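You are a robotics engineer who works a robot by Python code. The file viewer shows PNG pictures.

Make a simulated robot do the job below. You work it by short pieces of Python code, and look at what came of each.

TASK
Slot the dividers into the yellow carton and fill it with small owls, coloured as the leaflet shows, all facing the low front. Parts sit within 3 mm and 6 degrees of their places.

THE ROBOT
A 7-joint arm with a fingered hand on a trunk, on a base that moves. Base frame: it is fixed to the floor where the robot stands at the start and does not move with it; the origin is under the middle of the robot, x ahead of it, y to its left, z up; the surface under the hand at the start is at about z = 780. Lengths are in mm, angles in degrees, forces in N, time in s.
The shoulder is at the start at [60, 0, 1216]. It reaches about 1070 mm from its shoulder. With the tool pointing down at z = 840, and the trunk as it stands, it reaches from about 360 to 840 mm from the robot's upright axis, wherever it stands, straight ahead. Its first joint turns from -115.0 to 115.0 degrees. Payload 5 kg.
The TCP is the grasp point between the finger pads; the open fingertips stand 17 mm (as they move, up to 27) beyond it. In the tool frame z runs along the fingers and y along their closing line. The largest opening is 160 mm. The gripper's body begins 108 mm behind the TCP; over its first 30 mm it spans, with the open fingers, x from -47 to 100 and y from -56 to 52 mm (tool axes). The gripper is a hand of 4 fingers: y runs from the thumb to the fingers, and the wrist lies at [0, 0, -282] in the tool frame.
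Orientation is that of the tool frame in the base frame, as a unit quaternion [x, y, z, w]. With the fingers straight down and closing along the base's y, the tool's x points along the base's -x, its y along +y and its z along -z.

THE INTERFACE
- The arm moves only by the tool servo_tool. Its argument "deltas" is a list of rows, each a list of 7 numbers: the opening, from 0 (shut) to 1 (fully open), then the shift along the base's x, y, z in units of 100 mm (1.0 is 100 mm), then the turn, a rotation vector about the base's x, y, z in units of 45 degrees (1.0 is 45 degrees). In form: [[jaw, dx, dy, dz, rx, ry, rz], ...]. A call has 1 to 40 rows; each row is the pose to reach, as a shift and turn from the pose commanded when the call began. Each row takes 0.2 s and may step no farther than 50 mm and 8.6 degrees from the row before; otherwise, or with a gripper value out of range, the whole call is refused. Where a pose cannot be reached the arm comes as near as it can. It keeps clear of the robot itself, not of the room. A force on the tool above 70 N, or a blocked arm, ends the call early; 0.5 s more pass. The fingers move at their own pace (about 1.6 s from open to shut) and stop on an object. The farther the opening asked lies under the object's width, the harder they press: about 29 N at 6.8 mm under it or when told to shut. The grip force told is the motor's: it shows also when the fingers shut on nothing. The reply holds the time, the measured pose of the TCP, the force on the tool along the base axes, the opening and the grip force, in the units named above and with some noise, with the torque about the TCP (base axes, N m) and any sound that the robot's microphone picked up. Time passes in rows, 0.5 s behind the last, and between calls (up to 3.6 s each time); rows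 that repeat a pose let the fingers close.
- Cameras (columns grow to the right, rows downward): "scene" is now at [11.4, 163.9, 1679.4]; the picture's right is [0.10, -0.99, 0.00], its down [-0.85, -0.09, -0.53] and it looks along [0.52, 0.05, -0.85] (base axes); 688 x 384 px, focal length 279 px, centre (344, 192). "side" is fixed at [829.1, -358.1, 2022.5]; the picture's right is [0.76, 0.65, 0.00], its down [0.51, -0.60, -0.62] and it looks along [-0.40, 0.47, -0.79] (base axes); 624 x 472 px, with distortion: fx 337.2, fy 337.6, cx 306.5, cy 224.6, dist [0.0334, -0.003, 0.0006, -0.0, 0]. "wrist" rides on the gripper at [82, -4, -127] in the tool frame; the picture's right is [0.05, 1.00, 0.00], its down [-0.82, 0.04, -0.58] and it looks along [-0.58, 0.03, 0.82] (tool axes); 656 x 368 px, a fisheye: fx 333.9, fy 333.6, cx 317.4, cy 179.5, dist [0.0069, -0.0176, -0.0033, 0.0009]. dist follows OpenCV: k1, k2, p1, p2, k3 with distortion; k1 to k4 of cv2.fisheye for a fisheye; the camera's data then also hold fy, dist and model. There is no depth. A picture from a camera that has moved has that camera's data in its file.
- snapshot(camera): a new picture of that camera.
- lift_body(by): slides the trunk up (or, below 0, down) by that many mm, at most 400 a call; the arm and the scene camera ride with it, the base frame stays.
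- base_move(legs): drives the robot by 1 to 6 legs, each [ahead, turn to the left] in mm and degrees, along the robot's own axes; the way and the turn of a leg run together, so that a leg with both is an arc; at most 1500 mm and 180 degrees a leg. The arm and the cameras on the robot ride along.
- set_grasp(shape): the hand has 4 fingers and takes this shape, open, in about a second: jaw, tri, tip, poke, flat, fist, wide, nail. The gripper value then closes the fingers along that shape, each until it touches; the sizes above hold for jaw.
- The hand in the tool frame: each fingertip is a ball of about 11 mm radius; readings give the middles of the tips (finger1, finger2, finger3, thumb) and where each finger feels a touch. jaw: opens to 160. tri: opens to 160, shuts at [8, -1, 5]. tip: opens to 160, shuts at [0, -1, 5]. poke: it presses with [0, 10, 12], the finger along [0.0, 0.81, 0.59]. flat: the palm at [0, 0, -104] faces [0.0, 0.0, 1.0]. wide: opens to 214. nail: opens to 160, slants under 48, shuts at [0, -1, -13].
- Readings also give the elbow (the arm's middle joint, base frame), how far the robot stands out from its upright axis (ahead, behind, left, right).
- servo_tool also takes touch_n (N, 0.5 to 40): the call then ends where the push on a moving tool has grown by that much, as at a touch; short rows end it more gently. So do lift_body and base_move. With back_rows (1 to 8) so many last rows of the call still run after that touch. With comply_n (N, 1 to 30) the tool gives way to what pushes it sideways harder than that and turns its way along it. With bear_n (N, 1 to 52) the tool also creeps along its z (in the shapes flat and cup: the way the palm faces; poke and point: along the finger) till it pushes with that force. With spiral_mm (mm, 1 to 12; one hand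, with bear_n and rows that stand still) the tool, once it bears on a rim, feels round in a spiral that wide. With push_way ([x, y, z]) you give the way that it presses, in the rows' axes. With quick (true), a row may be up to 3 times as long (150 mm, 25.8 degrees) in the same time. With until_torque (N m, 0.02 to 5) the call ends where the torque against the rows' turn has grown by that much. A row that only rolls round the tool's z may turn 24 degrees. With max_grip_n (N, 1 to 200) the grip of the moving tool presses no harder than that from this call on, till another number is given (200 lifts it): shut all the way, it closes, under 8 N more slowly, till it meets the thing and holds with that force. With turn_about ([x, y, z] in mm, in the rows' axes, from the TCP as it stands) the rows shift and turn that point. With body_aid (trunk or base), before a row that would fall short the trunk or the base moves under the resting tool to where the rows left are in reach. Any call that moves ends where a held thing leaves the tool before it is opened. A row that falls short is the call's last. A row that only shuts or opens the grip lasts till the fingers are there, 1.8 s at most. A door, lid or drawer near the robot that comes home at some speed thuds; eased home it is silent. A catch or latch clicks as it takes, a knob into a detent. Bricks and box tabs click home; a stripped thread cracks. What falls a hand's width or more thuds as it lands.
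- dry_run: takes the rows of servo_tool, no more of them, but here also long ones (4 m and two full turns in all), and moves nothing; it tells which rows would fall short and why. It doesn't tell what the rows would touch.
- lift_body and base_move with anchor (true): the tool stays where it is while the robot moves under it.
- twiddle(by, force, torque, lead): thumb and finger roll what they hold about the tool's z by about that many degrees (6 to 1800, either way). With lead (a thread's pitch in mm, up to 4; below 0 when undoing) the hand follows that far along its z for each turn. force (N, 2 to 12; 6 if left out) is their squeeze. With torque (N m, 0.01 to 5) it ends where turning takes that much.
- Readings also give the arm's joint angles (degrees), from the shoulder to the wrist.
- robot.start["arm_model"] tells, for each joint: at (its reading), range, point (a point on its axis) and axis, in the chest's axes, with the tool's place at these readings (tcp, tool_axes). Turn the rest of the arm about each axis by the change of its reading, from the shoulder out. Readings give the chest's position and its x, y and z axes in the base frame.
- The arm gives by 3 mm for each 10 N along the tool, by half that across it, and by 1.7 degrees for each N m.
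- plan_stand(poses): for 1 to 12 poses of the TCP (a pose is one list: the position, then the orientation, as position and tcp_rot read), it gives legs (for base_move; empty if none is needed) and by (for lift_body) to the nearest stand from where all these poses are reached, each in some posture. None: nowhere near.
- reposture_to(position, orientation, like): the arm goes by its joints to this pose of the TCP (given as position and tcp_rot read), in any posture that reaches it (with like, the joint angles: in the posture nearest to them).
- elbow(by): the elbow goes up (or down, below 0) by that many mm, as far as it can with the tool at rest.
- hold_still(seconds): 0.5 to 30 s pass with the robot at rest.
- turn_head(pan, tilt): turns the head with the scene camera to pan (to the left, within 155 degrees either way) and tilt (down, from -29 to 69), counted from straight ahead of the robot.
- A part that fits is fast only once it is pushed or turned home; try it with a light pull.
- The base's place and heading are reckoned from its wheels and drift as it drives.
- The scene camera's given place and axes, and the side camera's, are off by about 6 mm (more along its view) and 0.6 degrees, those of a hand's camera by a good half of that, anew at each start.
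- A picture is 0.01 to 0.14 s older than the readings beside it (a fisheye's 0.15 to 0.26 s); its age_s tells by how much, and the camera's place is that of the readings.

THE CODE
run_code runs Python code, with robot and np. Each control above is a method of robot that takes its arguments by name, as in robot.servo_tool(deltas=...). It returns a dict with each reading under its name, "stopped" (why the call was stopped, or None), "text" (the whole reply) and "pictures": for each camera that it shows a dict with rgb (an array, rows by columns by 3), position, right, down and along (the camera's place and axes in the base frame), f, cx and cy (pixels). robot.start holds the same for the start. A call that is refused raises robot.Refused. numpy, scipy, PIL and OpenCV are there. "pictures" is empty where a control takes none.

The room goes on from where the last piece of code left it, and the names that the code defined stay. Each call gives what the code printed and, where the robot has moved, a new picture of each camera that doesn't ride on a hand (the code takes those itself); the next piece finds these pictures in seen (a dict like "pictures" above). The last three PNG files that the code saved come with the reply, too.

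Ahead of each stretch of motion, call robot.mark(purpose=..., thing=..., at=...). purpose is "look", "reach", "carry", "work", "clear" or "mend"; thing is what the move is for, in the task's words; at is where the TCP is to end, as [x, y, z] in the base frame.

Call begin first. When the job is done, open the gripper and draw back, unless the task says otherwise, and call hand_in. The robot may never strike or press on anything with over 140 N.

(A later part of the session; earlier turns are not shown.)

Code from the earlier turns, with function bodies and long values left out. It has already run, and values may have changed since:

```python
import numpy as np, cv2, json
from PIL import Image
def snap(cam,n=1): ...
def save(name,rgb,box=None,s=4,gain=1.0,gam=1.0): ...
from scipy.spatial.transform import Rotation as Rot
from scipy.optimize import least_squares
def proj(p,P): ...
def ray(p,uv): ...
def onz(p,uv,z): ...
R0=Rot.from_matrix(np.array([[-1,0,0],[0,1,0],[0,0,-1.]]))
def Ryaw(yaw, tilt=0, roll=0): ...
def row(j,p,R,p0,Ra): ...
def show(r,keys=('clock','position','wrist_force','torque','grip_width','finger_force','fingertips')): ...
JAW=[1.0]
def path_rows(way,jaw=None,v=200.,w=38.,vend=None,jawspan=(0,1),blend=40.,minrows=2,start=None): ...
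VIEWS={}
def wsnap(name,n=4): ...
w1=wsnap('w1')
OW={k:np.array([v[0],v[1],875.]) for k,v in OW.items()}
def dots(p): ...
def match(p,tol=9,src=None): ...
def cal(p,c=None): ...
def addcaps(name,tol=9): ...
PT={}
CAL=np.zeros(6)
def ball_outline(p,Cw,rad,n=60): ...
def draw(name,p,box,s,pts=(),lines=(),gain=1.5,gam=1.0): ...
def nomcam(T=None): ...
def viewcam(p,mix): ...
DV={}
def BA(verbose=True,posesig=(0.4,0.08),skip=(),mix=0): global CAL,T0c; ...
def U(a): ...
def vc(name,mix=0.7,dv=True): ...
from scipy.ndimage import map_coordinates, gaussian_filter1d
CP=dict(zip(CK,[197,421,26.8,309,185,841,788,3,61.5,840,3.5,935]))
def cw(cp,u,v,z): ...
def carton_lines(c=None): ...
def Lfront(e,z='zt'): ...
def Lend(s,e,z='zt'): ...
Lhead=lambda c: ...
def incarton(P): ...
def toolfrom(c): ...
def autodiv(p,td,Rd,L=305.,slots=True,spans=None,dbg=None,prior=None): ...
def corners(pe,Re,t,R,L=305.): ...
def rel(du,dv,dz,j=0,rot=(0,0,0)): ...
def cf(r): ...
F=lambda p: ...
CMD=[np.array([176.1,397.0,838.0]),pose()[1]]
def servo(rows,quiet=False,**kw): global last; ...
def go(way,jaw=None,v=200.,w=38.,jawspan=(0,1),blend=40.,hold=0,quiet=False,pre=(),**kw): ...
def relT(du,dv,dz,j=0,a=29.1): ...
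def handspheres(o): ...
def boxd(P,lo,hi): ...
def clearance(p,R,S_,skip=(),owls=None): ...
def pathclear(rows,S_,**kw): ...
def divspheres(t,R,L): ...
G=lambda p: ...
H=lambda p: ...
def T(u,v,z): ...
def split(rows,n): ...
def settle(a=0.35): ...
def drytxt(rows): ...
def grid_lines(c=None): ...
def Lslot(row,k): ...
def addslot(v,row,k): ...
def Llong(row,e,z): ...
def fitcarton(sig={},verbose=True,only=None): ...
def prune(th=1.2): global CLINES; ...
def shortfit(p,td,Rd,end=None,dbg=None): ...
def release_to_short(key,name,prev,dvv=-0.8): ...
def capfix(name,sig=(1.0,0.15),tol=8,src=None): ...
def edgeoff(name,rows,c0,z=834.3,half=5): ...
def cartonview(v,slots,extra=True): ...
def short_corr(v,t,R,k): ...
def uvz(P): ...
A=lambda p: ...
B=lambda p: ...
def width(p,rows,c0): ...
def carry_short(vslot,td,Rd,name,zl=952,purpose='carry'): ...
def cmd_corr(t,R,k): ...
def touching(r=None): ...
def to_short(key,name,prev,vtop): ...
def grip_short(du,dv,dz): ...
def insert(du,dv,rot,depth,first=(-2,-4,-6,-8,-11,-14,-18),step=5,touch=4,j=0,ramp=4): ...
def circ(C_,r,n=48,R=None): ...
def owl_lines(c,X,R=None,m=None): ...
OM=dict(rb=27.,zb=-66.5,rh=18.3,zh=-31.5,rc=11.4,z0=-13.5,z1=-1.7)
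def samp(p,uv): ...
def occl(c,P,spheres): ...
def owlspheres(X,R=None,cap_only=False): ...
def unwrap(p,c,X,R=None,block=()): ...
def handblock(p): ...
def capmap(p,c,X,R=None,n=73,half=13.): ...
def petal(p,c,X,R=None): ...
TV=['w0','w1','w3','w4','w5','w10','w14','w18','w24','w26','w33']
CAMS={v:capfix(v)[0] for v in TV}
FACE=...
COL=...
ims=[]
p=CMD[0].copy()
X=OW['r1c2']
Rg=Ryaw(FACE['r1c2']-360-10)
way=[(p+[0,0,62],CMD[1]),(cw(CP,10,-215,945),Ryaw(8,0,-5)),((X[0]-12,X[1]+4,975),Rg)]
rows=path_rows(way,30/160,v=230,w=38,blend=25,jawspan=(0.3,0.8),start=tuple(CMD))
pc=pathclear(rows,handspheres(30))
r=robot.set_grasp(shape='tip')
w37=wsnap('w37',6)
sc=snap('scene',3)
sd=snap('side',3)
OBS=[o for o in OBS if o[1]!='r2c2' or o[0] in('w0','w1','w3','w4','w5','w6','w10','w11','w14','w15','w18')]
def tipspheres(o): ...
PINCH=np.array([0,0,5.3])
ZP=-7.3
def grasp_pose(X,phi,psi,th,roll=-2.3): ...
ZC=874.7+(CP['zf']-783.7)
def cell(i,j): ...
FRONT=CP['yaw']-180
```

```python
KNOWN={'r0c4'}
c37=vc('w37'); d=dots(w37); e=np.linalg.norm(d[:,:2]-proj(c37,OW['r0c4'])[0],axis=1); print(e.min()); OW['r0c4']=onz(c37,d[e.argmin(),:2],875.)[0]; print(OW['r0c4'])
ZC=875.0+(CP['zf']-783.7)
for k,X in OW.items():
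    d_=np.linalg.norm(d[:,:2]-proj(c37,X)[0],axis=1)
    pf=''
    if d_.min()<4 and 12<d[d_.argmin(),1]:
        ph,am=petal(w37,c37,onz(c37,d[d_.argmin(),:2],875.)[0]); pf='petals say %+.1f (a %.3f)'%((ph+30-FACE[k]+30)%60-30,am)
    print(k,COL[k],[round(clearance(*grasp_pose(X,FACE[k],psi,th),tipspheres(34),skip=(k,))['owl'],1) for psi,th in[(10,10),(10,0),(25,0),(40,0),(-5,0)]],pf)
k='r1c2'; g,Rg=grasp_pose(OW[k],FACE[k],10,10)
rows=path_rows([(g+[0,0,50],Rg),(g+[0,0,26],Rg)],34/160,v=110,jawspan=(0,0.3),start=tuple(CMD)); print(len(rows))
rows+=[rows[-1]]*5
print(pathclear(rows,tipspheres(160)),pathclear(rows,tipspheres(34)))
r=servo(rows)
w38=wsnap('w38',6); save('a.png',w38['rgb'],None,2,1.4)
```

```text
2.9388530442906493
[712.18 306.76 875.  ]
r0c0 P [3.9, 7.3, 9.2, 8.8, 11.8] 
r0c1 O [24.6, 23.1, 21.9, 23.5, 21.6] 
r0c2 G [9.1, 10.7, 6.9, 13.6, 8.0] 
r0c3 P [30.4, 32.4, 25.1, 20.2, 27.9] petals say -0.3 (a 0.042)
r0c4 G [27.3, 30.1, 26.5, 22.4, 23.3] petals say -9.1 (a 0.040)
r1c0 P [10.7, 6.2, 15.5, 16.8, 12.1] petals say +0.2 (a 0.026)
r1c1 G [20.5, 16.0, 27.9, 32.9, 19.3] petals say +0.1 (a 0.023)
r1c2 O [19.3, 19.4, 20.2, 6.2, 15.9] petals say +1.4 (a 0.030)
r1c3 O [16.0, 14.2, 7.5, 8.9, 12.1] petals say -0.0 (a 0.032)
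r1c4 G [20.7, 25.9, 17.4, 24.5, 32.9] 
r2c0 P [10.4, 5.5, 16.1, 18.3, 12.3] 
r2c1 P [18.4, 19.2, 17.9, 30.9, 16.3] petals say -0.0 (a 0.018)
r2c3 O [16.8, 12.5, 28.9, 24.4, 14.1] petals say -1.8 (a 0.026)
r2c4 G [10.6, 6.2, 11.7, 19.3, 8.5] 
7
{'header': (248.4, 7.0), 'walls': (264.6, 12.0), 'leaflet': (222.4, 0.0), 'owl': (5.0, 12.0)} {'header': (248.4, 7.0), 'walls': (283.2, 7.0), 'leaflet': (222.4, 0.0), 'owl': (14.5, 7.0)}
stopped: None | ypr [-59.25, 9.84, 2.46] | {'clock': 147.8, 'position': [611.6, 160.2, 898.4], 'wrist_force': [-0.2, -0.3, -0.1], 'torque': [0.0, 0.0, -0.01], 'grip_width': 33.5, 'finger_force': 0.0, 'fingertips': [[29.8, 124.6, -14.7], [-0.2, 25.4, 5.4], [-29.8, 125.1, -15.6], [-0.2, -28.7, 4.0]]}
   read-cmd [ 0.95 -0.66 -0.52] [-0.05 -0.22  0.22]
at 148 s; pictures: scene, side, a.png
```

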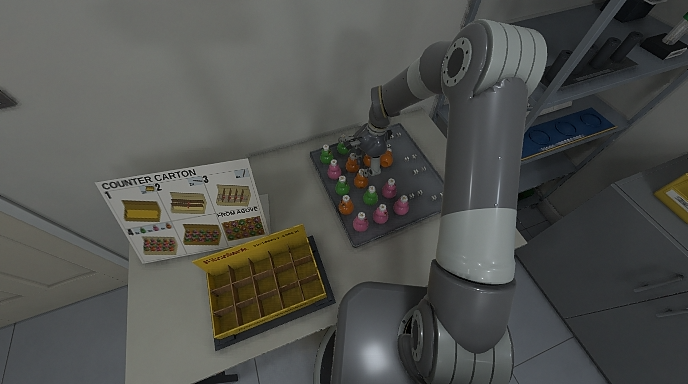

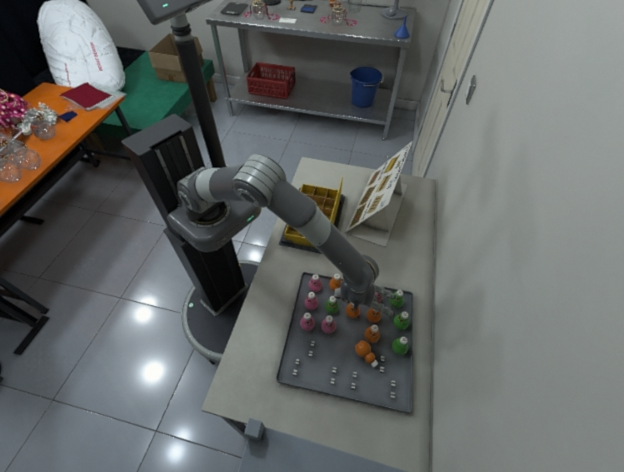

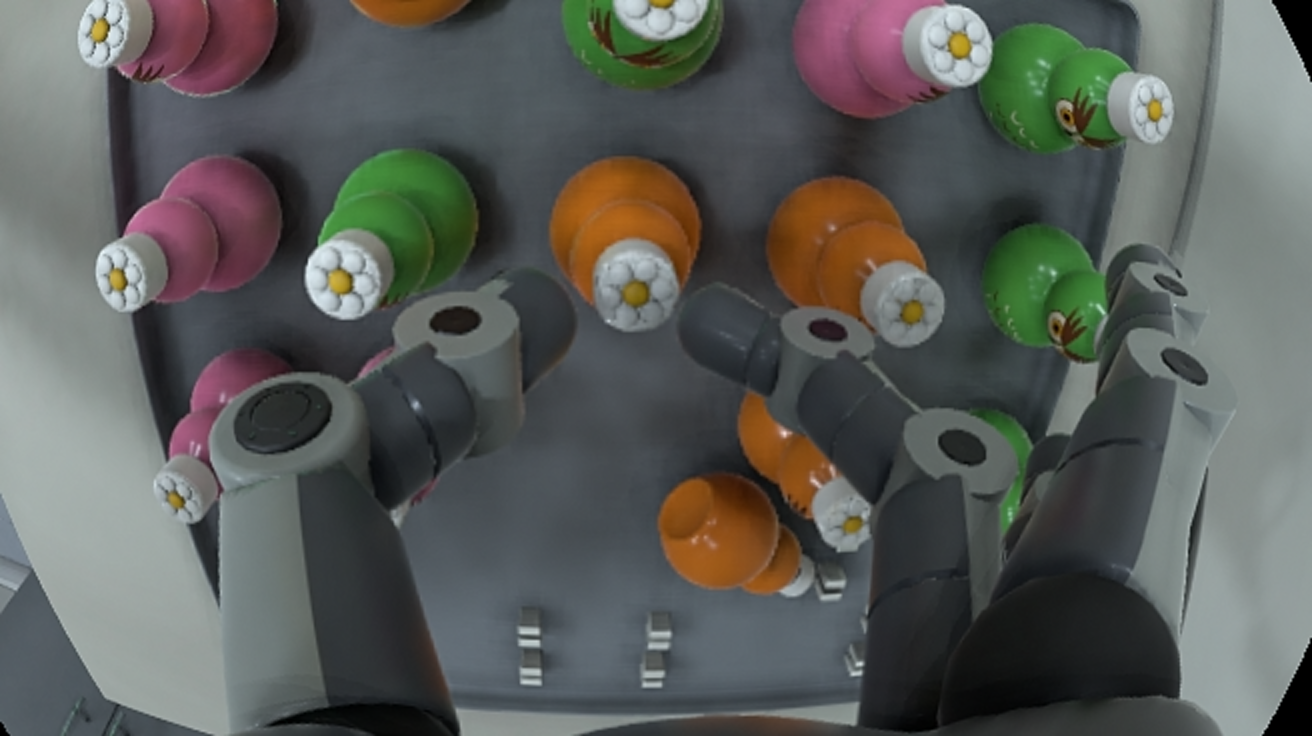

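```python
c38,m=capfix('w38'); pe,Re=toolfrom(c38); print(m.keys(),pe-CMD[0],DV['w38'])
for kk in('r0c4','r0c0','r1c2'):
    Xv=onz(c38,m[kk],875.)[0]; ph,am=petal(w38,c38,Xv); print(kk,Xv-OW[kk],(ph+30-FACE[kk]+30)%60-30,am)
FACE['r0c4']=265.5
r=go([(g,Rg)],v=50,hold=0,touch_n=3)
print(r['fingertips'],r['grip_width'])
assert not r['stopped']
r=servo([[0]*7]*2,max_grip_n=15)
w39=wsnap('w39',6); save('a.png',w39['rgb'],None,2,1.4)
```

```text
dict_keys(['r0c0', 'r0c2', 'r0c3', 'r0c4', 'r1c0', 'r1c1', 'r1c2', 'r1c3', 'r2c0', 'r2c3']) [1.01 0.   0.44] [-0.09  0.16 -0.7   0.06  0.08 -0.04]
r0c4 [ 0.12 -0.02  0.  ] -9.173151899335892 0.03636373461565743
r0c0 [-0.17  0.21 -0.1 ] nan nan
r1c2 [-0.15  0.01 -0.  ] 1.470459364517069 0.03691992336779079
stopped: None | ypr [-59.25, 9.84, 2.46] | {'clock': 149.4, 'position': [612.1, 161.7, 873.0], 'wrist_force': [-0.2, 0.3, -0.5], 'torque': [-0.02, 0.02, -0.02], 'grip_width': 34.2, 'finger_force': 0.1, 'fingertips': [[29.8, 124.6, -14.7], [0.6, 27.0, 6.5], [-29.8, 125.1, -15.6], [-0.2, -29.2, 3.7]]}
   read-cmd [1.45 0.84 0.08] [-0.05 -0.22  0.22]
[[29.8, 124.6, -14.7], [0.6, 27.0, 6.5], [-29.8, 125.1, -15.6], [-0.2, -29.2, 3.7]] 34.2
stopped: None | ypr [-59.25, 9.84, 2.46] | {'clock': 151.1, 'position': [610.5, 162.0, 871.8], 'wrist_force': [-0.6, -0.7, -0.2], 'torque': [0.02, 0.01, 0.03], 'grip_width': 18.9, 'finger_force': 15.1, 'fingertips': [[30.7, 107.2, -2.5], [0.2, 18.5, 5.9], [-30.3, 105.8, -0.4], [0.0, -21.1, 2.9]]}
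    ['touch: [-, [0.0, 9.5, 4.9], -, [-0.9, -12.7, 3.8]]']
   read-cmd [-0.15  1.14 -1.12] [-0.05 -0.22  0.22]
at 151 s; pictures: scene, side, a.png
```

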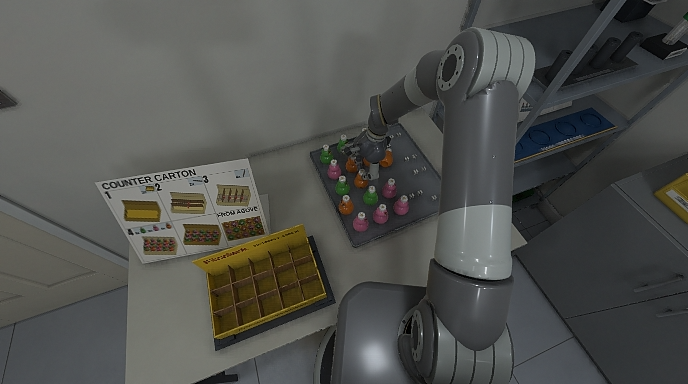

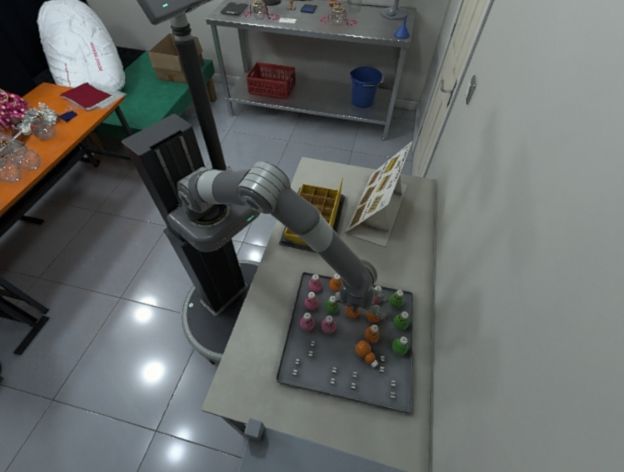

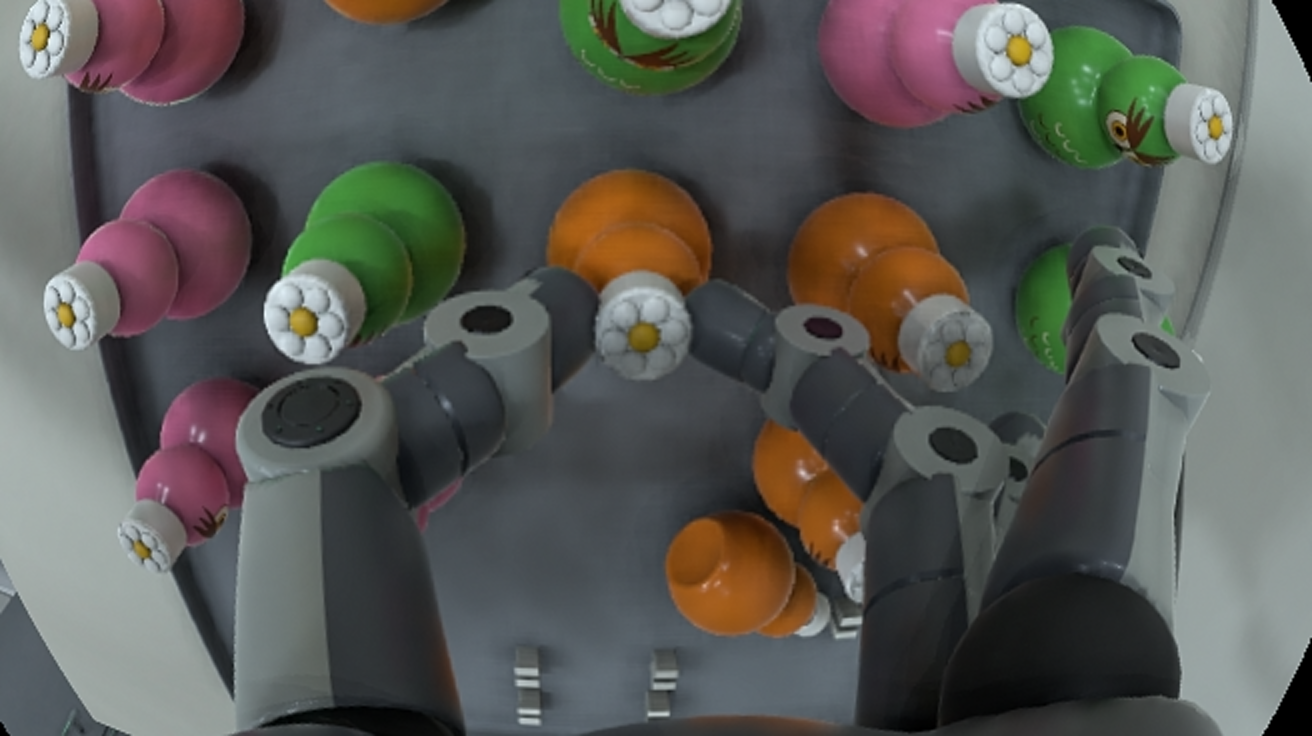

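```python
def tipspheres(o):
    S_=handspheres(o); keep=~((abs(abs(S_[:,0])-30)<0.1)&(S_[:,2]>-112)); S_=list(S_[keep]); rs=[11,12,13,14]
    for J in (np.array([(125,-15),(104,-37),(80,-64),(42,-108)]),np.array([(116,-7),(97,-32),(77,-62),(42,-108)]),np.array([(104,0),(89,-27),(72,-60),(42,-108)])):
        for x in(-30,30):
            for i in range(3):
                for t in np.linspace(0,1,6): S_.append([x,*(J[i]*(1-t)+J[i+1]*t),rs[i]*(1-t)+rs[i+1]*t])
    return np.array(S_,float)
c39,m=capfix('w39',src={k:v for k,v in OW.items() if k!='r1c2'})
print({k:np.round(m[k]-proj(c39,OW[k])[0],1).tolist() for k in m})
print(clearance(g,Rg,tipspheres(20),skip=('r1c2',)))
def ring_edges(p,c,C_,rad,ts,half=4.):
    """edge points of a ball's outline by the strongest colour step along the radius"""
    full=ball_outline(c,C_,rad,360); cen=proj(c,C_)[0]; a=np.asarray(p['rgb'],float); out=[]
    s=np.arange(-half-1,half+1.01,0.25)
    for t in ts:
        u=full[int(t)%360]; nv=(u-cen)/np.linalg.norm(u-cen); tv=np.array([-nv[1],nv[0]])
        if not(5<u[0]<650 and 5<u[1]<362): continue
        pr=np.mean([[map_coordinates(a[...,ch],[(u+k*tv)[1]+s*nv[1],(u+k*tv)[0]+s*nv[0]],order=1,mode='nearest') for ch in range(3)] for k in(-1,0,1)],0)
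        chroma=pr/np.maximum(pr.sum(0),30)*300
        g_=np.linalg.norm(gaussian_filter1d(chroma,2,axis=1,order=1,mode='nearest'),axis=0)+0.35*np.abs(gaussian_filter1d(pr.mean(0),2,order=1,mode='nearest'))
        i=4+g_[4:-4].argmax()
        if i in(4,len(g_)-5) or g_[i]<0.7: continue
        dd=0.5*(g_[i-1]-g_[i+1])/(g_[i-1]-2*g_[i]+g_[i+1]); out.append(u+nv*(s[i]+dd*0.25))
    return np.array(out).reshape(-1,2)
def owlfit(p,Xp,Rp,dbg=None,hc_=None,sigX=1.0):
    """owl pose in the tool frame. Xp: prior dot position, Rp: prior owl frame (x = facing, z = up)"""
    hc=hc_ or cal(nomcam()); d=dots(p); e=np.linalg.norm(d[:,:2]-proj(hc,Xp)[0],axis=1); uv=d[e.argmin(),:2]
    assert e.min()<14,('no cap between the fingers',e.min())
    up0=Rp.apply([0,0,1.]); x=np.r_[Xp,0,0]
    def RR_(x): return Rp*Rot.from_rotvec([x[3],x[4],0],degrees=True)
    for half in(7.,3.,2.):
        C_=x[:3]+RR_(x).apply([0,0,OM['zb']]); full=ball_outline(hc,C_,OM['rb'],360); cen=proj(hc,C_)[0]; dirv=uv-cen; dirv/=np.linalg.norm(dirv)
        ts=[t for t in range(0,360,6) if (full[t]-cen)@dirv/np.linalg.norm(full[t]-cen)<0.12]
        eb=ring_edges(p,hc,C_,OM['rb'],ts,half); rays=ray(hc,eb)
        def f(x):
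            C_=x[:3]+RR_(x).apply([0,0,OM['zb']])-hc['position']; L=np.linalg.norm(C_)
            return np.r_[(np.arccos(rays@C_/L)-np.arcsin(OM['rb']/L))*334/0.7,(proj(hc,x[:3])[0]-uv)/0.3,(x[:3]-Xp)@up0/(0.6*sigX),(x[:3]-Xp)/(1.5*sigX)]
        s=least_squares(f,x,loss='cauchy'); x=s.x
    X=x[:3]; R=RR_(x); ph,am=petal(p,hc,X,R); dyaw=(ph+30+30)%60-30
    R=R*Rot.from_euler('z',dyaw,degrees=True)
    print('owl in hand: dot',X,'moved',X-Xp,'tilt',x[3:5],'yaw %+.1f (a %.3f)'%(dyaw,am),'edges',len(eb),'med %.2f'%np.median(abs(s.fun[:len(eb)])*0.7),'bias %.2f'%np.median(s.fun[:len(eb)]*0.7))
    if dbg is not None:
        ln=owl_lines(hc,X,R)+[proj(hc,[X+R.apply([0,0,-0.9]),X+R.apply([14,0,-0.9])])]
        im=draw(None,p,(260,70,380,200),5,pts=[eb],lines=ln,gain=1.5)
        if dbg: Image.fromarray(im).save(dbg)
        else: return X,R,im
    return X,R
pe,Re=toolfrom(c39); Xp=Re.inv().apply(OW['r1c2']-pe); Rp=Re.inv()*Rot.from_euler('z',FACE['r1c2'],degrees=True)
Xh,Rh=owlfit(w39,Xp,Rp,'a.png')
```

```text
{'r0c0': [0.1, -0.5], 'r0c3': [-0.2, -0.1], 'r0c4': [0.0, 0.1], 'r1c0': [-0.0, 0.1], 'r1c1': [0.0, 0.1], 'r2c0': [-0.0, 0.2]}
{'header': 239.29416173520502, 'walls': 282.95869452299826, 'leaflet': 248.73929882727316, 'owl': 14.232885719988774}
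Traceback (most recent call last):
  File "code77", line 50, in <module>
    Xh,Rh=owlfit(w39,Xp,Rp,'a.png')
          ~~~~~~^^^^^^^^^^^^^^^^^^^
  File "code77", line 29, in owlfit
    assert e.min()<14,('no cap between the fingers',e.min())
           ^^^^^^^^^^
AssertionError: ('no cap between the fingers', 171.05167846092078)
at 151 s; pictures: none, as the robot has not moved
```

```python
def dots(p):
    a=cv2.GaussianBlur(np.asarray(p['rgb'],np.float32),(0,0),0.5); R_,G_,B_=a[...,0],a[...,1],a[...,2]
    y=np.clip((np.minimum(R_,G_*1.25)-B_)/np.maximum(R_,20),0,1)
    m=((y>0.45)&(G_>0.62*R_)&(G_<0.98*R_)&(R_>35)).astype(np.uint8)
    n,lab,st,cen=cv2.connectedComponentsWithStats(m)
    white=(a.min(2)>0.66*a.max(2))&(a.max(2)>40)
    out=[]
    for i in range(1,n):
        if st[i,4]<5 or st[i,4]>900: continue
        x0,y0=max(st[i,0]-6,0),max(st[i,1]-6,0); sl=(slice(y0,st[i,1]+st[i,3]+6),slice(x0,st[i,0]+st[i,2]+6))
        mi=(lab[sl]==i).astype(np.uint8)
        d1=cv2.dilate(mi,np.ones((3,3),np.uint8)); d2=cv2.dilate(mi,np.ones((7,7),np.uint8)); d15=cv2.dilate(mi,np.ones((5,5),np.uint8))
        ring=(d2>0)&(d15==0)
        if white[sl][ring].mean()<0.6: continue
        wgt=np.clip(y[sl]/np.percentile(y[sl][mi>0],60),0,1)*(d1>0)
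        yy,xx=np.nonzero(wgt>0.12); ww=wgt[yy,xx]
        out.append((x0+np.sum(xx*ww)/ww.sum(),y0+np.sum(yy*ww)/ww.sum(),np.sqrt(ww.sum()/np.pi)))
    return np.array(out).reshape(-1,3)
c39,m=capfix('w39',src={k:v for k,v in OW.items() if k!='r1c2'})
print({k:np.round(m[k]-proj(c39,OW[k])[0],1).tolist() for k in m})
pe,Re=toolfrom(c39); Xp=Re.inv().apply(OW['r1c2']-pe); Rp=Re.inv()*Rot.from_euler('z',FACE['r1c2']+1.4,degrees=True)
Xh,Rh=owlfit(w39,Xp,Rp,'a.png')
# the same fit on standing owls as a check of the tilt
for kk in('r1c1','r1c3'):
    owlfit(w38,Re.inv().apply(OW[kk]-toolfrom(c38)[0]),toolfrom(c38)[1].inv()*Rot.from_euler('z',FACE[kk],degrees=True))
```

```text
{'r0c0': [0.1, -0.5], 'r0c3': [-0.2, -0.0], 'r0c4': [0.1, 0.2], 'r1c0': [-0.0, 0.1], 'r1c1': [-0.0, 0.1], 'r1c3': [-0.0, -0.2], 'r2c0': [0.0, 0.2]}
owl in hand: dot [ 1.24 -0.4  -2.77] moved [-0.35 -0.3   0.48] tilt [ 0.49 -0.2 ] yaw +3.0 (a 0.040) edges 30 med 0.29 bias -0.08
owl in hand: dot [ -0.64 -81.5   21.49] moved [-0.25 -0.2   0.28] tilt [-1.34 -0.42] yaw -2.2 (a 0.028) edges 32 med 0.49 bias -0.13
owl in hand: dot [-5.06 78.04 27.43] moved [0.01 0.03 0.13] tilt [0.26 0.07] yaw -1.5 (a 0.032) edges 33 med 0.25 bias -0.10
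at 151 s; pictures: a.png
```

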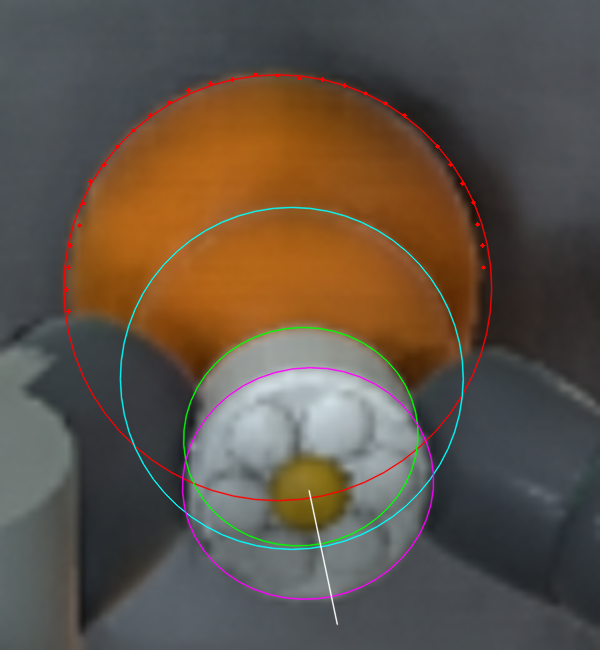

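```python
OM['rb']=26.7
PINCH=np.array([0,-0.8,4.8])
PLACED={}
def allowls(skip=None):
    d={k:v for k,v in OW.items() if k!=skip}; d.update(PLACED); return d
def heldspheres(Xh,Rh): return np.array([np.r_[Xh+Rh.apply([0,0,z]),rd] for z,rd in[(-7,12),(OM['zh'],OM['rh']),(OM['zb'],OM['rb'])]])
def place_pose(Xh,Rh,i,j,off=(0,0,0)):
    R=Rot.from_euler('z',FRONT,degrees=True)*Rh.inv()
    return cell(i,j)+off[0]*U(CP['yaw'])+off[1]*U(CP['yaw']+90)+[0,0,off[2]]-R.apply(Xh),R
def yawof(R): return (R*R0.inv()).as_euler('ZYX',degrees=True)[0]
def blendR(Ra,Rb,f,dyaw):
    """turn by dyaw*f about z, and fade the rest"""
    Rz=lambda a:Rot.from_euler('z',a,degrees=True)
    rest=(Rz(dyaw)*Ra).inv()*Rb
    return Rz(dyaw*f)*Ra*Rot.from_rotvec(rest.as_rotvec()*f)
def turn_between(Ra,Rb):
    # keep the hand's yaw within -200..+60 so the wrist stays inside its range
    w=lambda a:(a+215)%360-215
    return w(yawof(Rb))-w(yawof(Ra))
HOVER=60.
def carry_owl(k,Xh,Rh,i,j,name):
    p=CMD[0].copy(); Ra=CMD[1]; pt,Rt=place_pose(Xh,Rh,i,j,(-3 if i==0 else 0,0,HOVER)); dy=turn_between(Ra,Rt)
    cu,cv,_=incarton(pt)[0]; u0,v0,_=incarton(p)[0]
    uin=min(cu,38) if i==0 else max(cu,-20)
    P=[np.array([p[0],p[1],980.]),cw(CP,max(uin,15),-215,978),cw(CP,uin if i==0 else cu,cv-45,pt[2]+22),pt]
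    if cv-45<-175: P[2]=cw(CP,uin if i==0 else cu,cv-30,pt[2]+22)
    L=np.cumsum([np.linalg.norm(P[a+1]-P[a]) for a in range(3)]); fr=[0]+list(np.minimum(1,L/L[1]))
    way=[(q,blendR(Ra,Rt,f,dy)) for q,f in zip(P,fr)]
    rows=path_rows(way,0,v=220,w=40,blend=24,start=tuple(CMD)); ow=allowls(k)
    a=pathclear(rows,tipspheres(20),owls=ow); b=pathclear(rows,heldspheres(Xh,Rh),owls=ow); print(len(rows),'turn %.0f'%dy,a,b)
    assert a['header'][0]>5 and a['owl'][0]>2 and b['owl'][0]>8 and b['header'][0]>3.5 and b['walls'][0]>5 and a['leaflet'][0]>10
    d=drytxt(rows); assert d.startswith('every'),d
    robot.mark(purpose='carry',thing=name,at=list(pt-[0,0,HOVER]))
    OW.pop(k,None)
    r=servo(rows+[rows[-1]]*2); assert not r['stopped']; return r
r=carry_owl('r1c2',Xh,Rh,0,0,'orange owl'); print(r['joint angles'],r.get('mean force'))
w40=wsnap('w40',8); save('a.png',w40['rgb'],None,2,1.4)
Xh2,Rh2=owlfit(w40,Xh,Rh,'b.png')
```

```text
21 turn -108 {'header': (14.2, 21.0), 'walls': (80.0, 21.0), 'leaflet': (31.2, 21.0), 'owl': (14.2, 0.0)} {'header': (5.9, 21.0), 'walls': (18.3, 21.0), 'leaflet': (64.3, 21.0), 'owl': (15.4, 7.0)}
stopped: None | ypr [-167.39, 10.08, 1.81] | {'clock': 156.0, 'position': [196.0, 555.7, 941.4], 'wrist_force': [-0.7, -0.1, -0.4], 'torque': [0.0, -0.02, 0.02], 'grip_width': 19.0, 'finger_force': 14.7, 'fingertips': [[29.6, 99.4, 3.5], [0.2, 18.5, 5.9], [-29.9, 107.4, -1.7], [0.0, -21.1, 2.9]]}
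    ['touch: [-, [0.7, 10.0, 5.2], -, [0.7, -10.4, 3.8]]']
   read-cmd [ 1.49 -2.39  0.56] [ 0.17 -0.05  0.12]
[-91.8, 40.0, -13.7, 100.2, -13.7, 44.9, 148.7] [-0.06, 0.53, -0.45]
owl in hand: dot [ 1.49 -0.01 -2.57] moved [0.25 0.39 0.2 ] tilt [-1.74 -0.19] yaw -3.3 (a 0.017) edges 24 med 0.38 bias -0.15
at 156 s; pictures: scene, side, a.png, b.png
```

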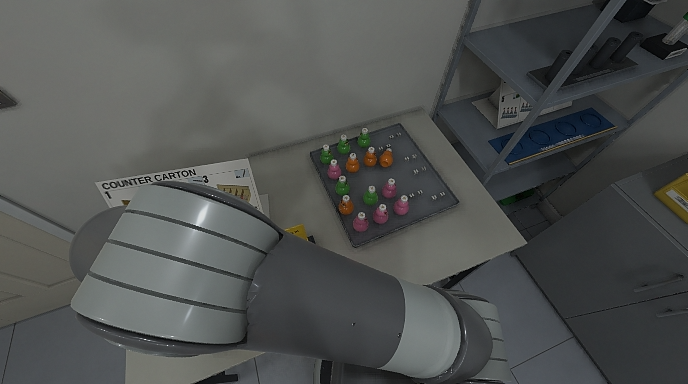

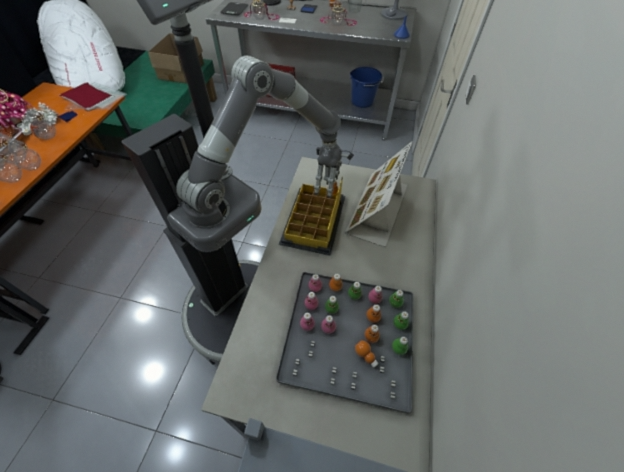

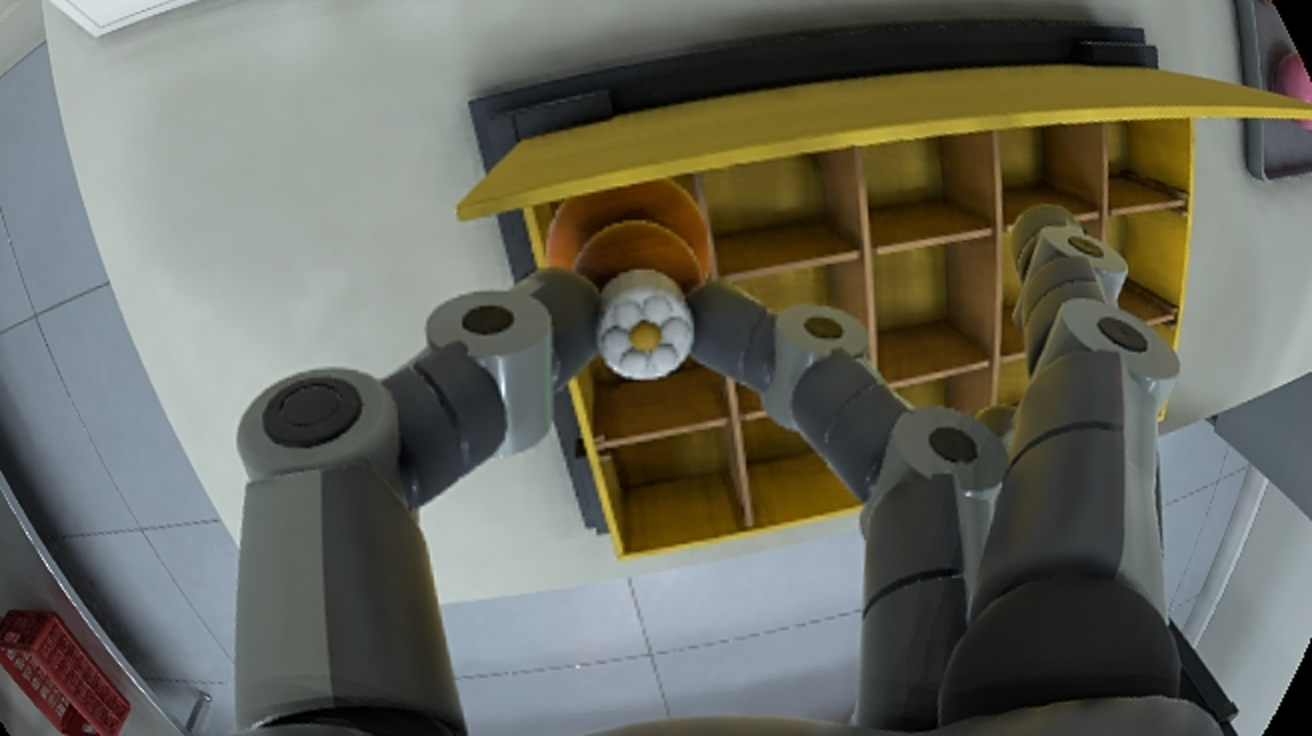

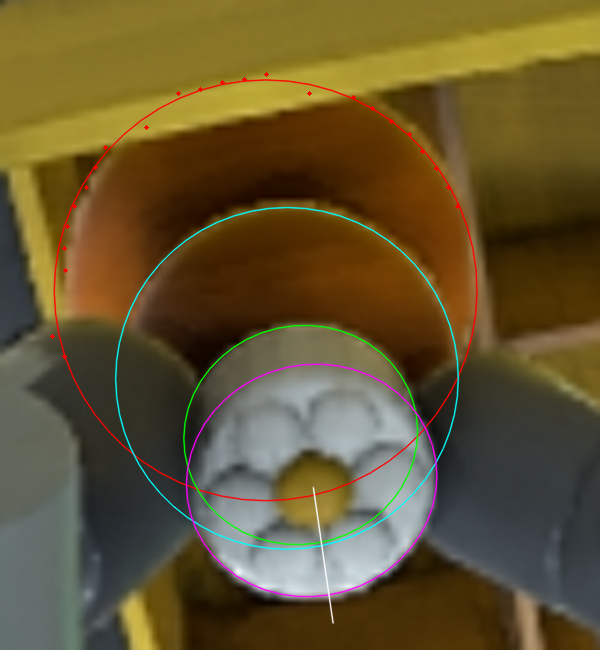

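```python
from scipy.ndimage import gaussian_filter
def ridgemap(p,c,X,R=None,n=105,half=13.):
    im=capmap(p,c,X,R,n,half); g=np.log(np.nan_to_num(im[...,1:].mean(2),nan=100)+5)
    px=2*half/(n-1); d=np.linalg.norm(c['position']-X); s=max(0.4,d/334*0.8)/px
    xx=gaussian_filter(g,s,order=(0,2)); yy=gaussian_filter(g,s,order=(2,0)); xy=gaussian_filter(g,s,order=(1,1))
    lam=(xx+yy)/2+np.sqrt(((xx-yy)/2)**2+xy**2)
    return np.clip(lam,0,None)*s*s,im
tests=[]
for v in('w37','w38','w39'): CAMS[v]=capfix(v,src={k:X for k,X in OW.items()})[0]
OW0=dict(OW); OW0['r1c2']=PT['r1c2']
TRUE=dict(r1c1=294,r2c1=305,r1c3=300,r0c2=270.6,r1c2=311.7,r2c3=277.2,r1c0=251.7,r2c0=343.6,r0c0=273.6,r0c3=348.5)
for v in('w0','w1','w3','w4','w37','w38','w39'):
    p=VIEWS[v]; c=CAMS[v]; d=dots(p)
    for k in TRUE:
        X=OW0[k]; uv=proj(c,X)[0]; e=np.linalg.norm(d[:,:2]-uv,axis=1); V=c['position']-X; el=np.degrees(np.arcsin(V[2]/np.linalg.norm(V)))
        if e.min()>3 or not(25<uv[0]<630 and 22<uv[1]<345) or el<45: continue
        tests.append((v,k,p,c,onz(c,d[e.argmin(),:2],X[2])[0],Rot.from_euler('z',TRUE[k],degrees=True),el))
tests.append(('w40','r1c2',w40,cal(nomcam()),Xh2,Rh*Rot.from_euler('z',-4.4+1.2,degrees=True),65))
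ims=[];acc=0
for v,k,p,c,X,R,el in tests:
    rm,im=ridgemap(p,c,X,R); a=np.clip(np.nan_to_num(im)*1.3,0,255); b=np.clip(rm/np.percentile(rm[25:80,25:80],98)*255,0,255)[...,None]*np.ones(3)
    t=np.vstack([a,b]).astype(np.uint8); t=cv2.resize(t,None,fx=1.5,fy=1.5); cv2.putText(t,v+k,(2,10),0,0.4,(255,0,0),1); ims.append(t); acc=acc+rm/np.percentile(rm[25:80,25:80],98)
t=cv2.resize(np.clip(acc/acc[25:80,25:80].max()*255,0,255).astype(np.uint8),(158,158)); ims.append(np.vstack([t,t])[:ims[0].shape[0],:,None]*np.ones(3,np.uint8))
while len(ims)%8: ims.append(0*ims[0])
Image.fromarray(np.vstack([np.hstack(ims[i:i+8]) for i in range(0,len(ims),8)])).save('a.png')
```

```text
at 156 s; pictures: a.png
```

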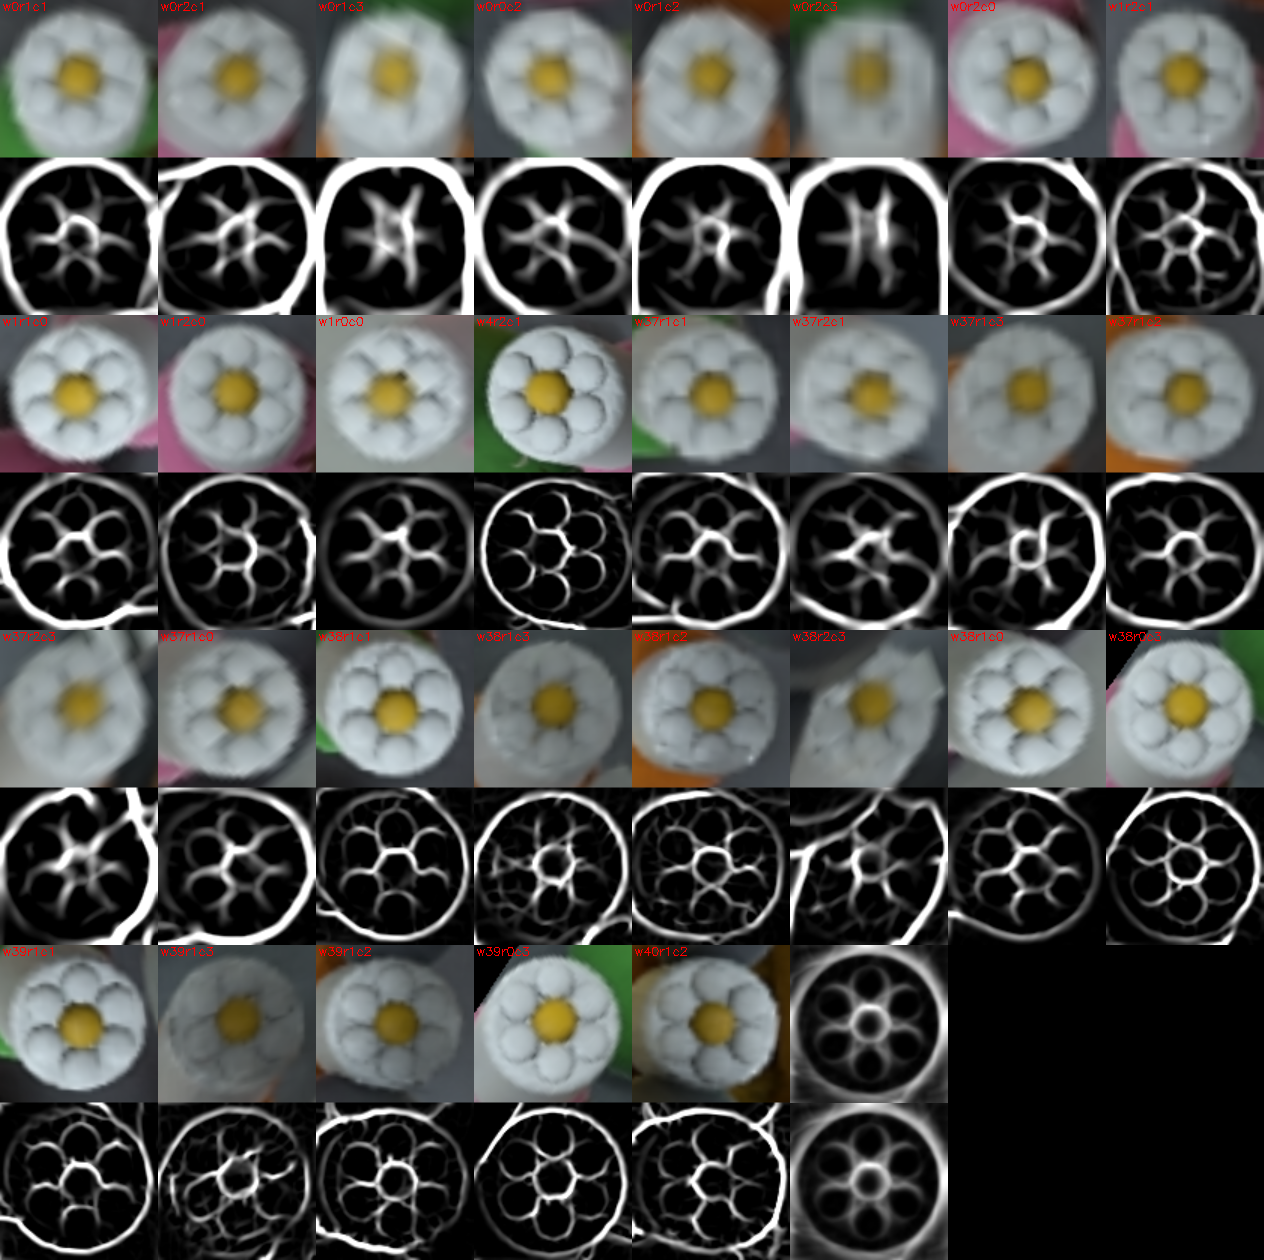

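```python
from scipy.optimize import minimize
def petal2(p,c,X,R=None,Rp=6.55,rho=3.3,full=False):
    rm,im=ridgemap(p,c,X,R); rm=np.sqrt(np.clip(rm/np.percentile(rm[25:80,25:80],97),0,1)+0.02); rm=gaussian_filter(rm,0.8)
    t=np.radians(np.arange(-125,126,7.)); t=t[abs(t)>np.radians(18)]
    base=np.vstack([(np.c_[Rp+rho*np.cos(t),rho*np.sin(t)])@np.array([[np.cos(a),np.sin(a)],[-np.sin(a),np.cos(a)]]) for a in np.radians(30+60*np.arange(6))])
    def sc(x):
        a=np.radians(x[0]); P=base@np.array([[np.cos(a),np.sin(a)],[-np.sin(a),np.cos(a)]])+x[1:]/8
        return -map_coordinates(rm,[52-P[:,1]*4,52+P[:,0]*4],order=1).mean()
    a0=min(np.arange(-30,30,2.),key=lambda a:sc(np.array([a,0,0])))
    s=minimize(sc,[a0,0,0],method='Nelder-Mead',options=dict(initial_simplex=np.array([a0,0,0])+np.vstack([np.zeros(3),2.5*np.eye(3)]),xatol=0.05,fatol=1e-5))
    return (s.x[0]+30)%60-30,-s.fun-rm[25:80,25:80].mean()
for Rp_,rho in[(6.55,3.3),(6.55,3.1),(6.8,3.3),(6.3,3.2)]:
    o=np.array([petal2(p,c,X,R,Rp_,rho) for v,k,p,c,X,R,el in tests]); print(Rp_,rho,o[:,0].std().round(2),o[:,1].mean().round(3))
for v,k,p,c,X,R,el in tests:
    a,q=petal2(p,c,X,R); b=(petal(p,c,X,R)[0]+60)%60-30; print(v,k,'el%d d%d'%(el,np.linalg.norm(c['position']-X)),'%.1f (q %.2f)  old %.1f'%(a,q,b))
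```

```text
6.55 3.3 0.98 0.083
6.55 3.1 0.93 0.076
6.8 3.3 0.92 0.059
6.3 3.2 0.93 0.096
w0 r1c1 el72 d314 -0.3 (q 0.02)  old 0.4
w0 r2c1 el67 d323 -1.2 (q 0.01)  old -0.2
w0 r1c3 el49 d393 -0.8 (q -0.09)  old -0.8
w0 r0c2 el57 d355 0.1 (q 0.01)  old -1.1
w0 r1c2 el59 d346 -0.8 (q -0.03)  old -2.1
w0 r2c3 el48 d400 0.3 (q -0.08)  old 0.5
w0 r2c0 el74 d310 -0.6 (q 0.04)  old -1.1
w1 r2c1 el61 d257 -0.3 (q 0.11)  old 0.3
w1 r1c0 el60 d260 2.1 (q 0.14)  old 2.4
w1 r2c0 el76 d232 -2.2 (q 0.11)  old -1.5
w1 r0c0 el47 d305 1.1 (q 0.10)  old 2.0
w4 r2c1 el48 d141 -0.7 (q 0.21)  old -0.1
w37 r1c1 el64 d253 -0.1 (q 0.10)  old 0.0
w37 r2c1 el51 d289 -0.7 (q 0.01)  old -0.1
w37 r1c3 el59 d264 -0.0 (q 0.05)  old -0.0
w37 r1c2 el67 d246 -0.6 (q 0.07)  old 0.2
w37 r2c3 el49 d299 -1.2 (q 0.01)  old -1.8
w37 r1c0 el53 d283 1.9 (q 0.08)  old 1.5
w38 r1c1 el62 d185 -0.4 (q 0.17)  old -1.9
w38 r1c3 el56 d197 -0.9 (q 0.06)  old -1.5
w38 r1c2 el70 d174 0.1 (q 0.17)  old 0.4
w38 r2c3 el45 d232 -1.9 (q 0.01)  old -0.2
w38 r1c0 el46 d226 1.9 (q 0.14)  old 2.0
w38 r0c3 el59 d190 0.0 (q 0.18)  old -0.1
w39 r1c1 el57 d161 -0.4 (q 0.16)  old -0.9
w39 r1c3 el50 d175 0.5 (q 0.12)  old 1.0
w39 r1c2 el66 d148 -0.1 (q 0.14)  old 3.1
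w39 r0c3 el54 d167 0.1 (q 0.22)  old 0.0
w40 r1c2 el65 d149 0.4 (q 0.16)  old 0.3
at 156 s; pictures: none, as the robot has not moved
```

```python
def rayhits_header(cw_,uv):
    d=ray(cw_,uv); o=cw_['position']; out=np.zeros(len(d),bool)
    for t in np.arange(40,230,2.):
        P=incarton(o+d*t); out|=boxd(P,(CP['Di']/2,-158,780),(CP['Di']/2+4,158,CP['zh']))<2.5
    return out
def owlfit(p,Xp,Rp,dbg=None,sigX=1.0,sigT=6.):
    hc=cal(nomcam()); cw_=cal(viewcam(p,0.7)); d=dots(p); e=np.linalg.norm(d[:,:2]-proj(hc,Xp)[0],axis=1); uv=d[e.argmin(),:2]
    assert e.min()<14,('no cap between the fingers',e.min())
    up0=Rp.apply([0,0,1.]); x=np.r_[Xp,0,0]
    def RR_(x): return Rp*Rot.from_rotvec([x[3],x[4],0],degrees=True)
    for half in(7.,3.,2.):
        C_=x[:3]+RR_(x).apply([0,0,OM['zb']]); full=ball_outline(hc,C_,OM['rb'],360); cen=proj(hc,C_)[0]; dirv=uv-cen; dirv/=np.linalg.norm(dirv)
        hid=rayhits_header(cw_,full)
        ts=[t for t in range(0,360,5) if (full[t]-cen)@dirv/np.linalg.norm(full[t]-cen)<0.1 and not hid[t]]
        eb=ring_edges(p,hc,C_,OM['rb'],ts,half); rays=ray(hc,eb) if len(eb) else np.zeros((0,3))
        def f(x):
            C_=x[:3]+RR_(x).apply([0,0,OM['zb']])-hc['position']; L=np.linalg.norm(C_)
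            return np.r_[(np.arccos(rays@C_/L)-np.arcsin(OM['rb']/L))*334/1.0,(proj(hc,x[:3])[0]-uv)/0.3,(x[:3]-Xp)@up0/(0.6*sigX),(x[:3]-Xp)/(1.5*sigX),x[3:5]/sigT]
        s=least_squares(f,x,loss='soft_l1'); x=s.x
    X=x[:3]; R=RR_(x); dyaw,q=petal2(p,hc,X,R,6.3,3.2)
    R=R*Rot.from_euler('z',dyaw,degrees=True)
    print('owl in hand: dot',X,'moved',X-Xp,'tilt',x[3:5],'yaw %+.1f (q %.2f)'%(dyaw,q),'edges',len(eb),'med %.2f'%(np.median(abs(s.fun[:len(eb)])) if len(eb) else -1))
    owlfit.info=dict(tilt=x[3:5],dyaw=dyaw,q=q,moved=X-Xp)
    ln=owl_lines(hc,X,R)+[proj(hc,[X+R.apply([0,0,-0.9]),X+R.apply([14,0,-0.9])])]
    owlfit.im=draw(None,p,(260,70,380,200),4,pts=[eb] if len(eb) else [],lines=ln,gain=1.5)
    if dbg: Image.fromarray(owlfit.im).save(dbg)
    return X,R
Xh,Rh=owlfit(w39,Xp,Rp)
Xh2,Rh2=owlfit(w40,Xh,Rh,'b.png',sigT=1.5)
def set_down(Xh,Rh,i,j):
    pf,Rf=place_pose(Xh,Rh,i,j); p0,Ra=CMD[0].copy(),CMD[1]; H=p0[2]-pf[2]
    print('correction',incarton(pf)[0]-incarton(p0)[0],(Rf*Ra.inv()).as_rotvec(degrees=True))
    hs=list(np.arange(H-3,5,-5.))+[3.5,1.8,0.6,-0.4,-1.4]; rows=[]
    for n,h in enumerate(hs):
        f=min(1,(n+1)/4); q=p0+(pf-p0)*f; q[2]=pf[2]+h
        rows.append(row(0,q,Rot.from_rotvec((Rf*Ra.inv()).as_rotvec()*f)*Ra,p0,Ra))
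    a=pathclear(rows,tipspheres(20),owls=allowls()); print(a); assert a['header'][0]>3 and a['owl'][0]>1
    r=servo(rows,touch_n=2.0); cf(r); print('height over the floor by command %.1f, by reading %.1f'%(CMD[0][2]-pf[2],r['position'][2]-pf[2]))
    return r,pf
r,pf=set_down(Xh2,Rh2,0,0)
w41=wsnap('w41',6); save('a.png',w41['rgb'],None,2,1.4)
```

```text
owl in hand: dot [ 1.4  -0.42 -3.02] moved [-0.19 -0.32  0.23] tilt [0.49 0.06] yaw +0.1 (q 0.16) edges 36 med 0.18
owl in hand: dot [ 1.73 -0.04 -2.97] moved [0.33 0.38 0.05] tilt [-1.19 -1.32] yaw -0.5 (q 0.17) edges 16 med 0.81
correction [  2.7    0.32 -60.32] [-0.62 -1.47  3.35]
{'header': (11.0, 16.0), 'walls': (18.6, 16.0), 'leaflet': (11.5, 16.0), 'owl': (313.6, 16.0)}
stopped: None | ypr [-163.76, 11.17, 3.0] | {'clock': 159.4, 'position': [197.2, 558.1, 878.8], 'wrist_force': [-0.3, -0.2, 1.2], 'torque': [0.02, -0.01, 0.02], 'grip_width': 19.0, 'finger_force': 15.1, 'fingertips': [[29.6, 99.4, 3.5], [0.2, 18.5, 5.9], [-29.9, 107.4, -1.7], [0.0, -21.1, 2.9]]}
    ['touch: [-, [0.2, 9.6, 4.9], -, [0.0, -11.5, 4.1]]']
   read-cmd [ 0.42 -1.49 -0.33] [-0.08  0.07  0.18]
  carton frame: tcp [ 60.56 122.63 878.8 ] F [-0.36 -0.04  1.2 ] T [ 0.01 -0.02  0.02]
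height over the floor by command -1.4, by reading -1.7
at 159 s; pictures: scene, side, b.png, a.png
```

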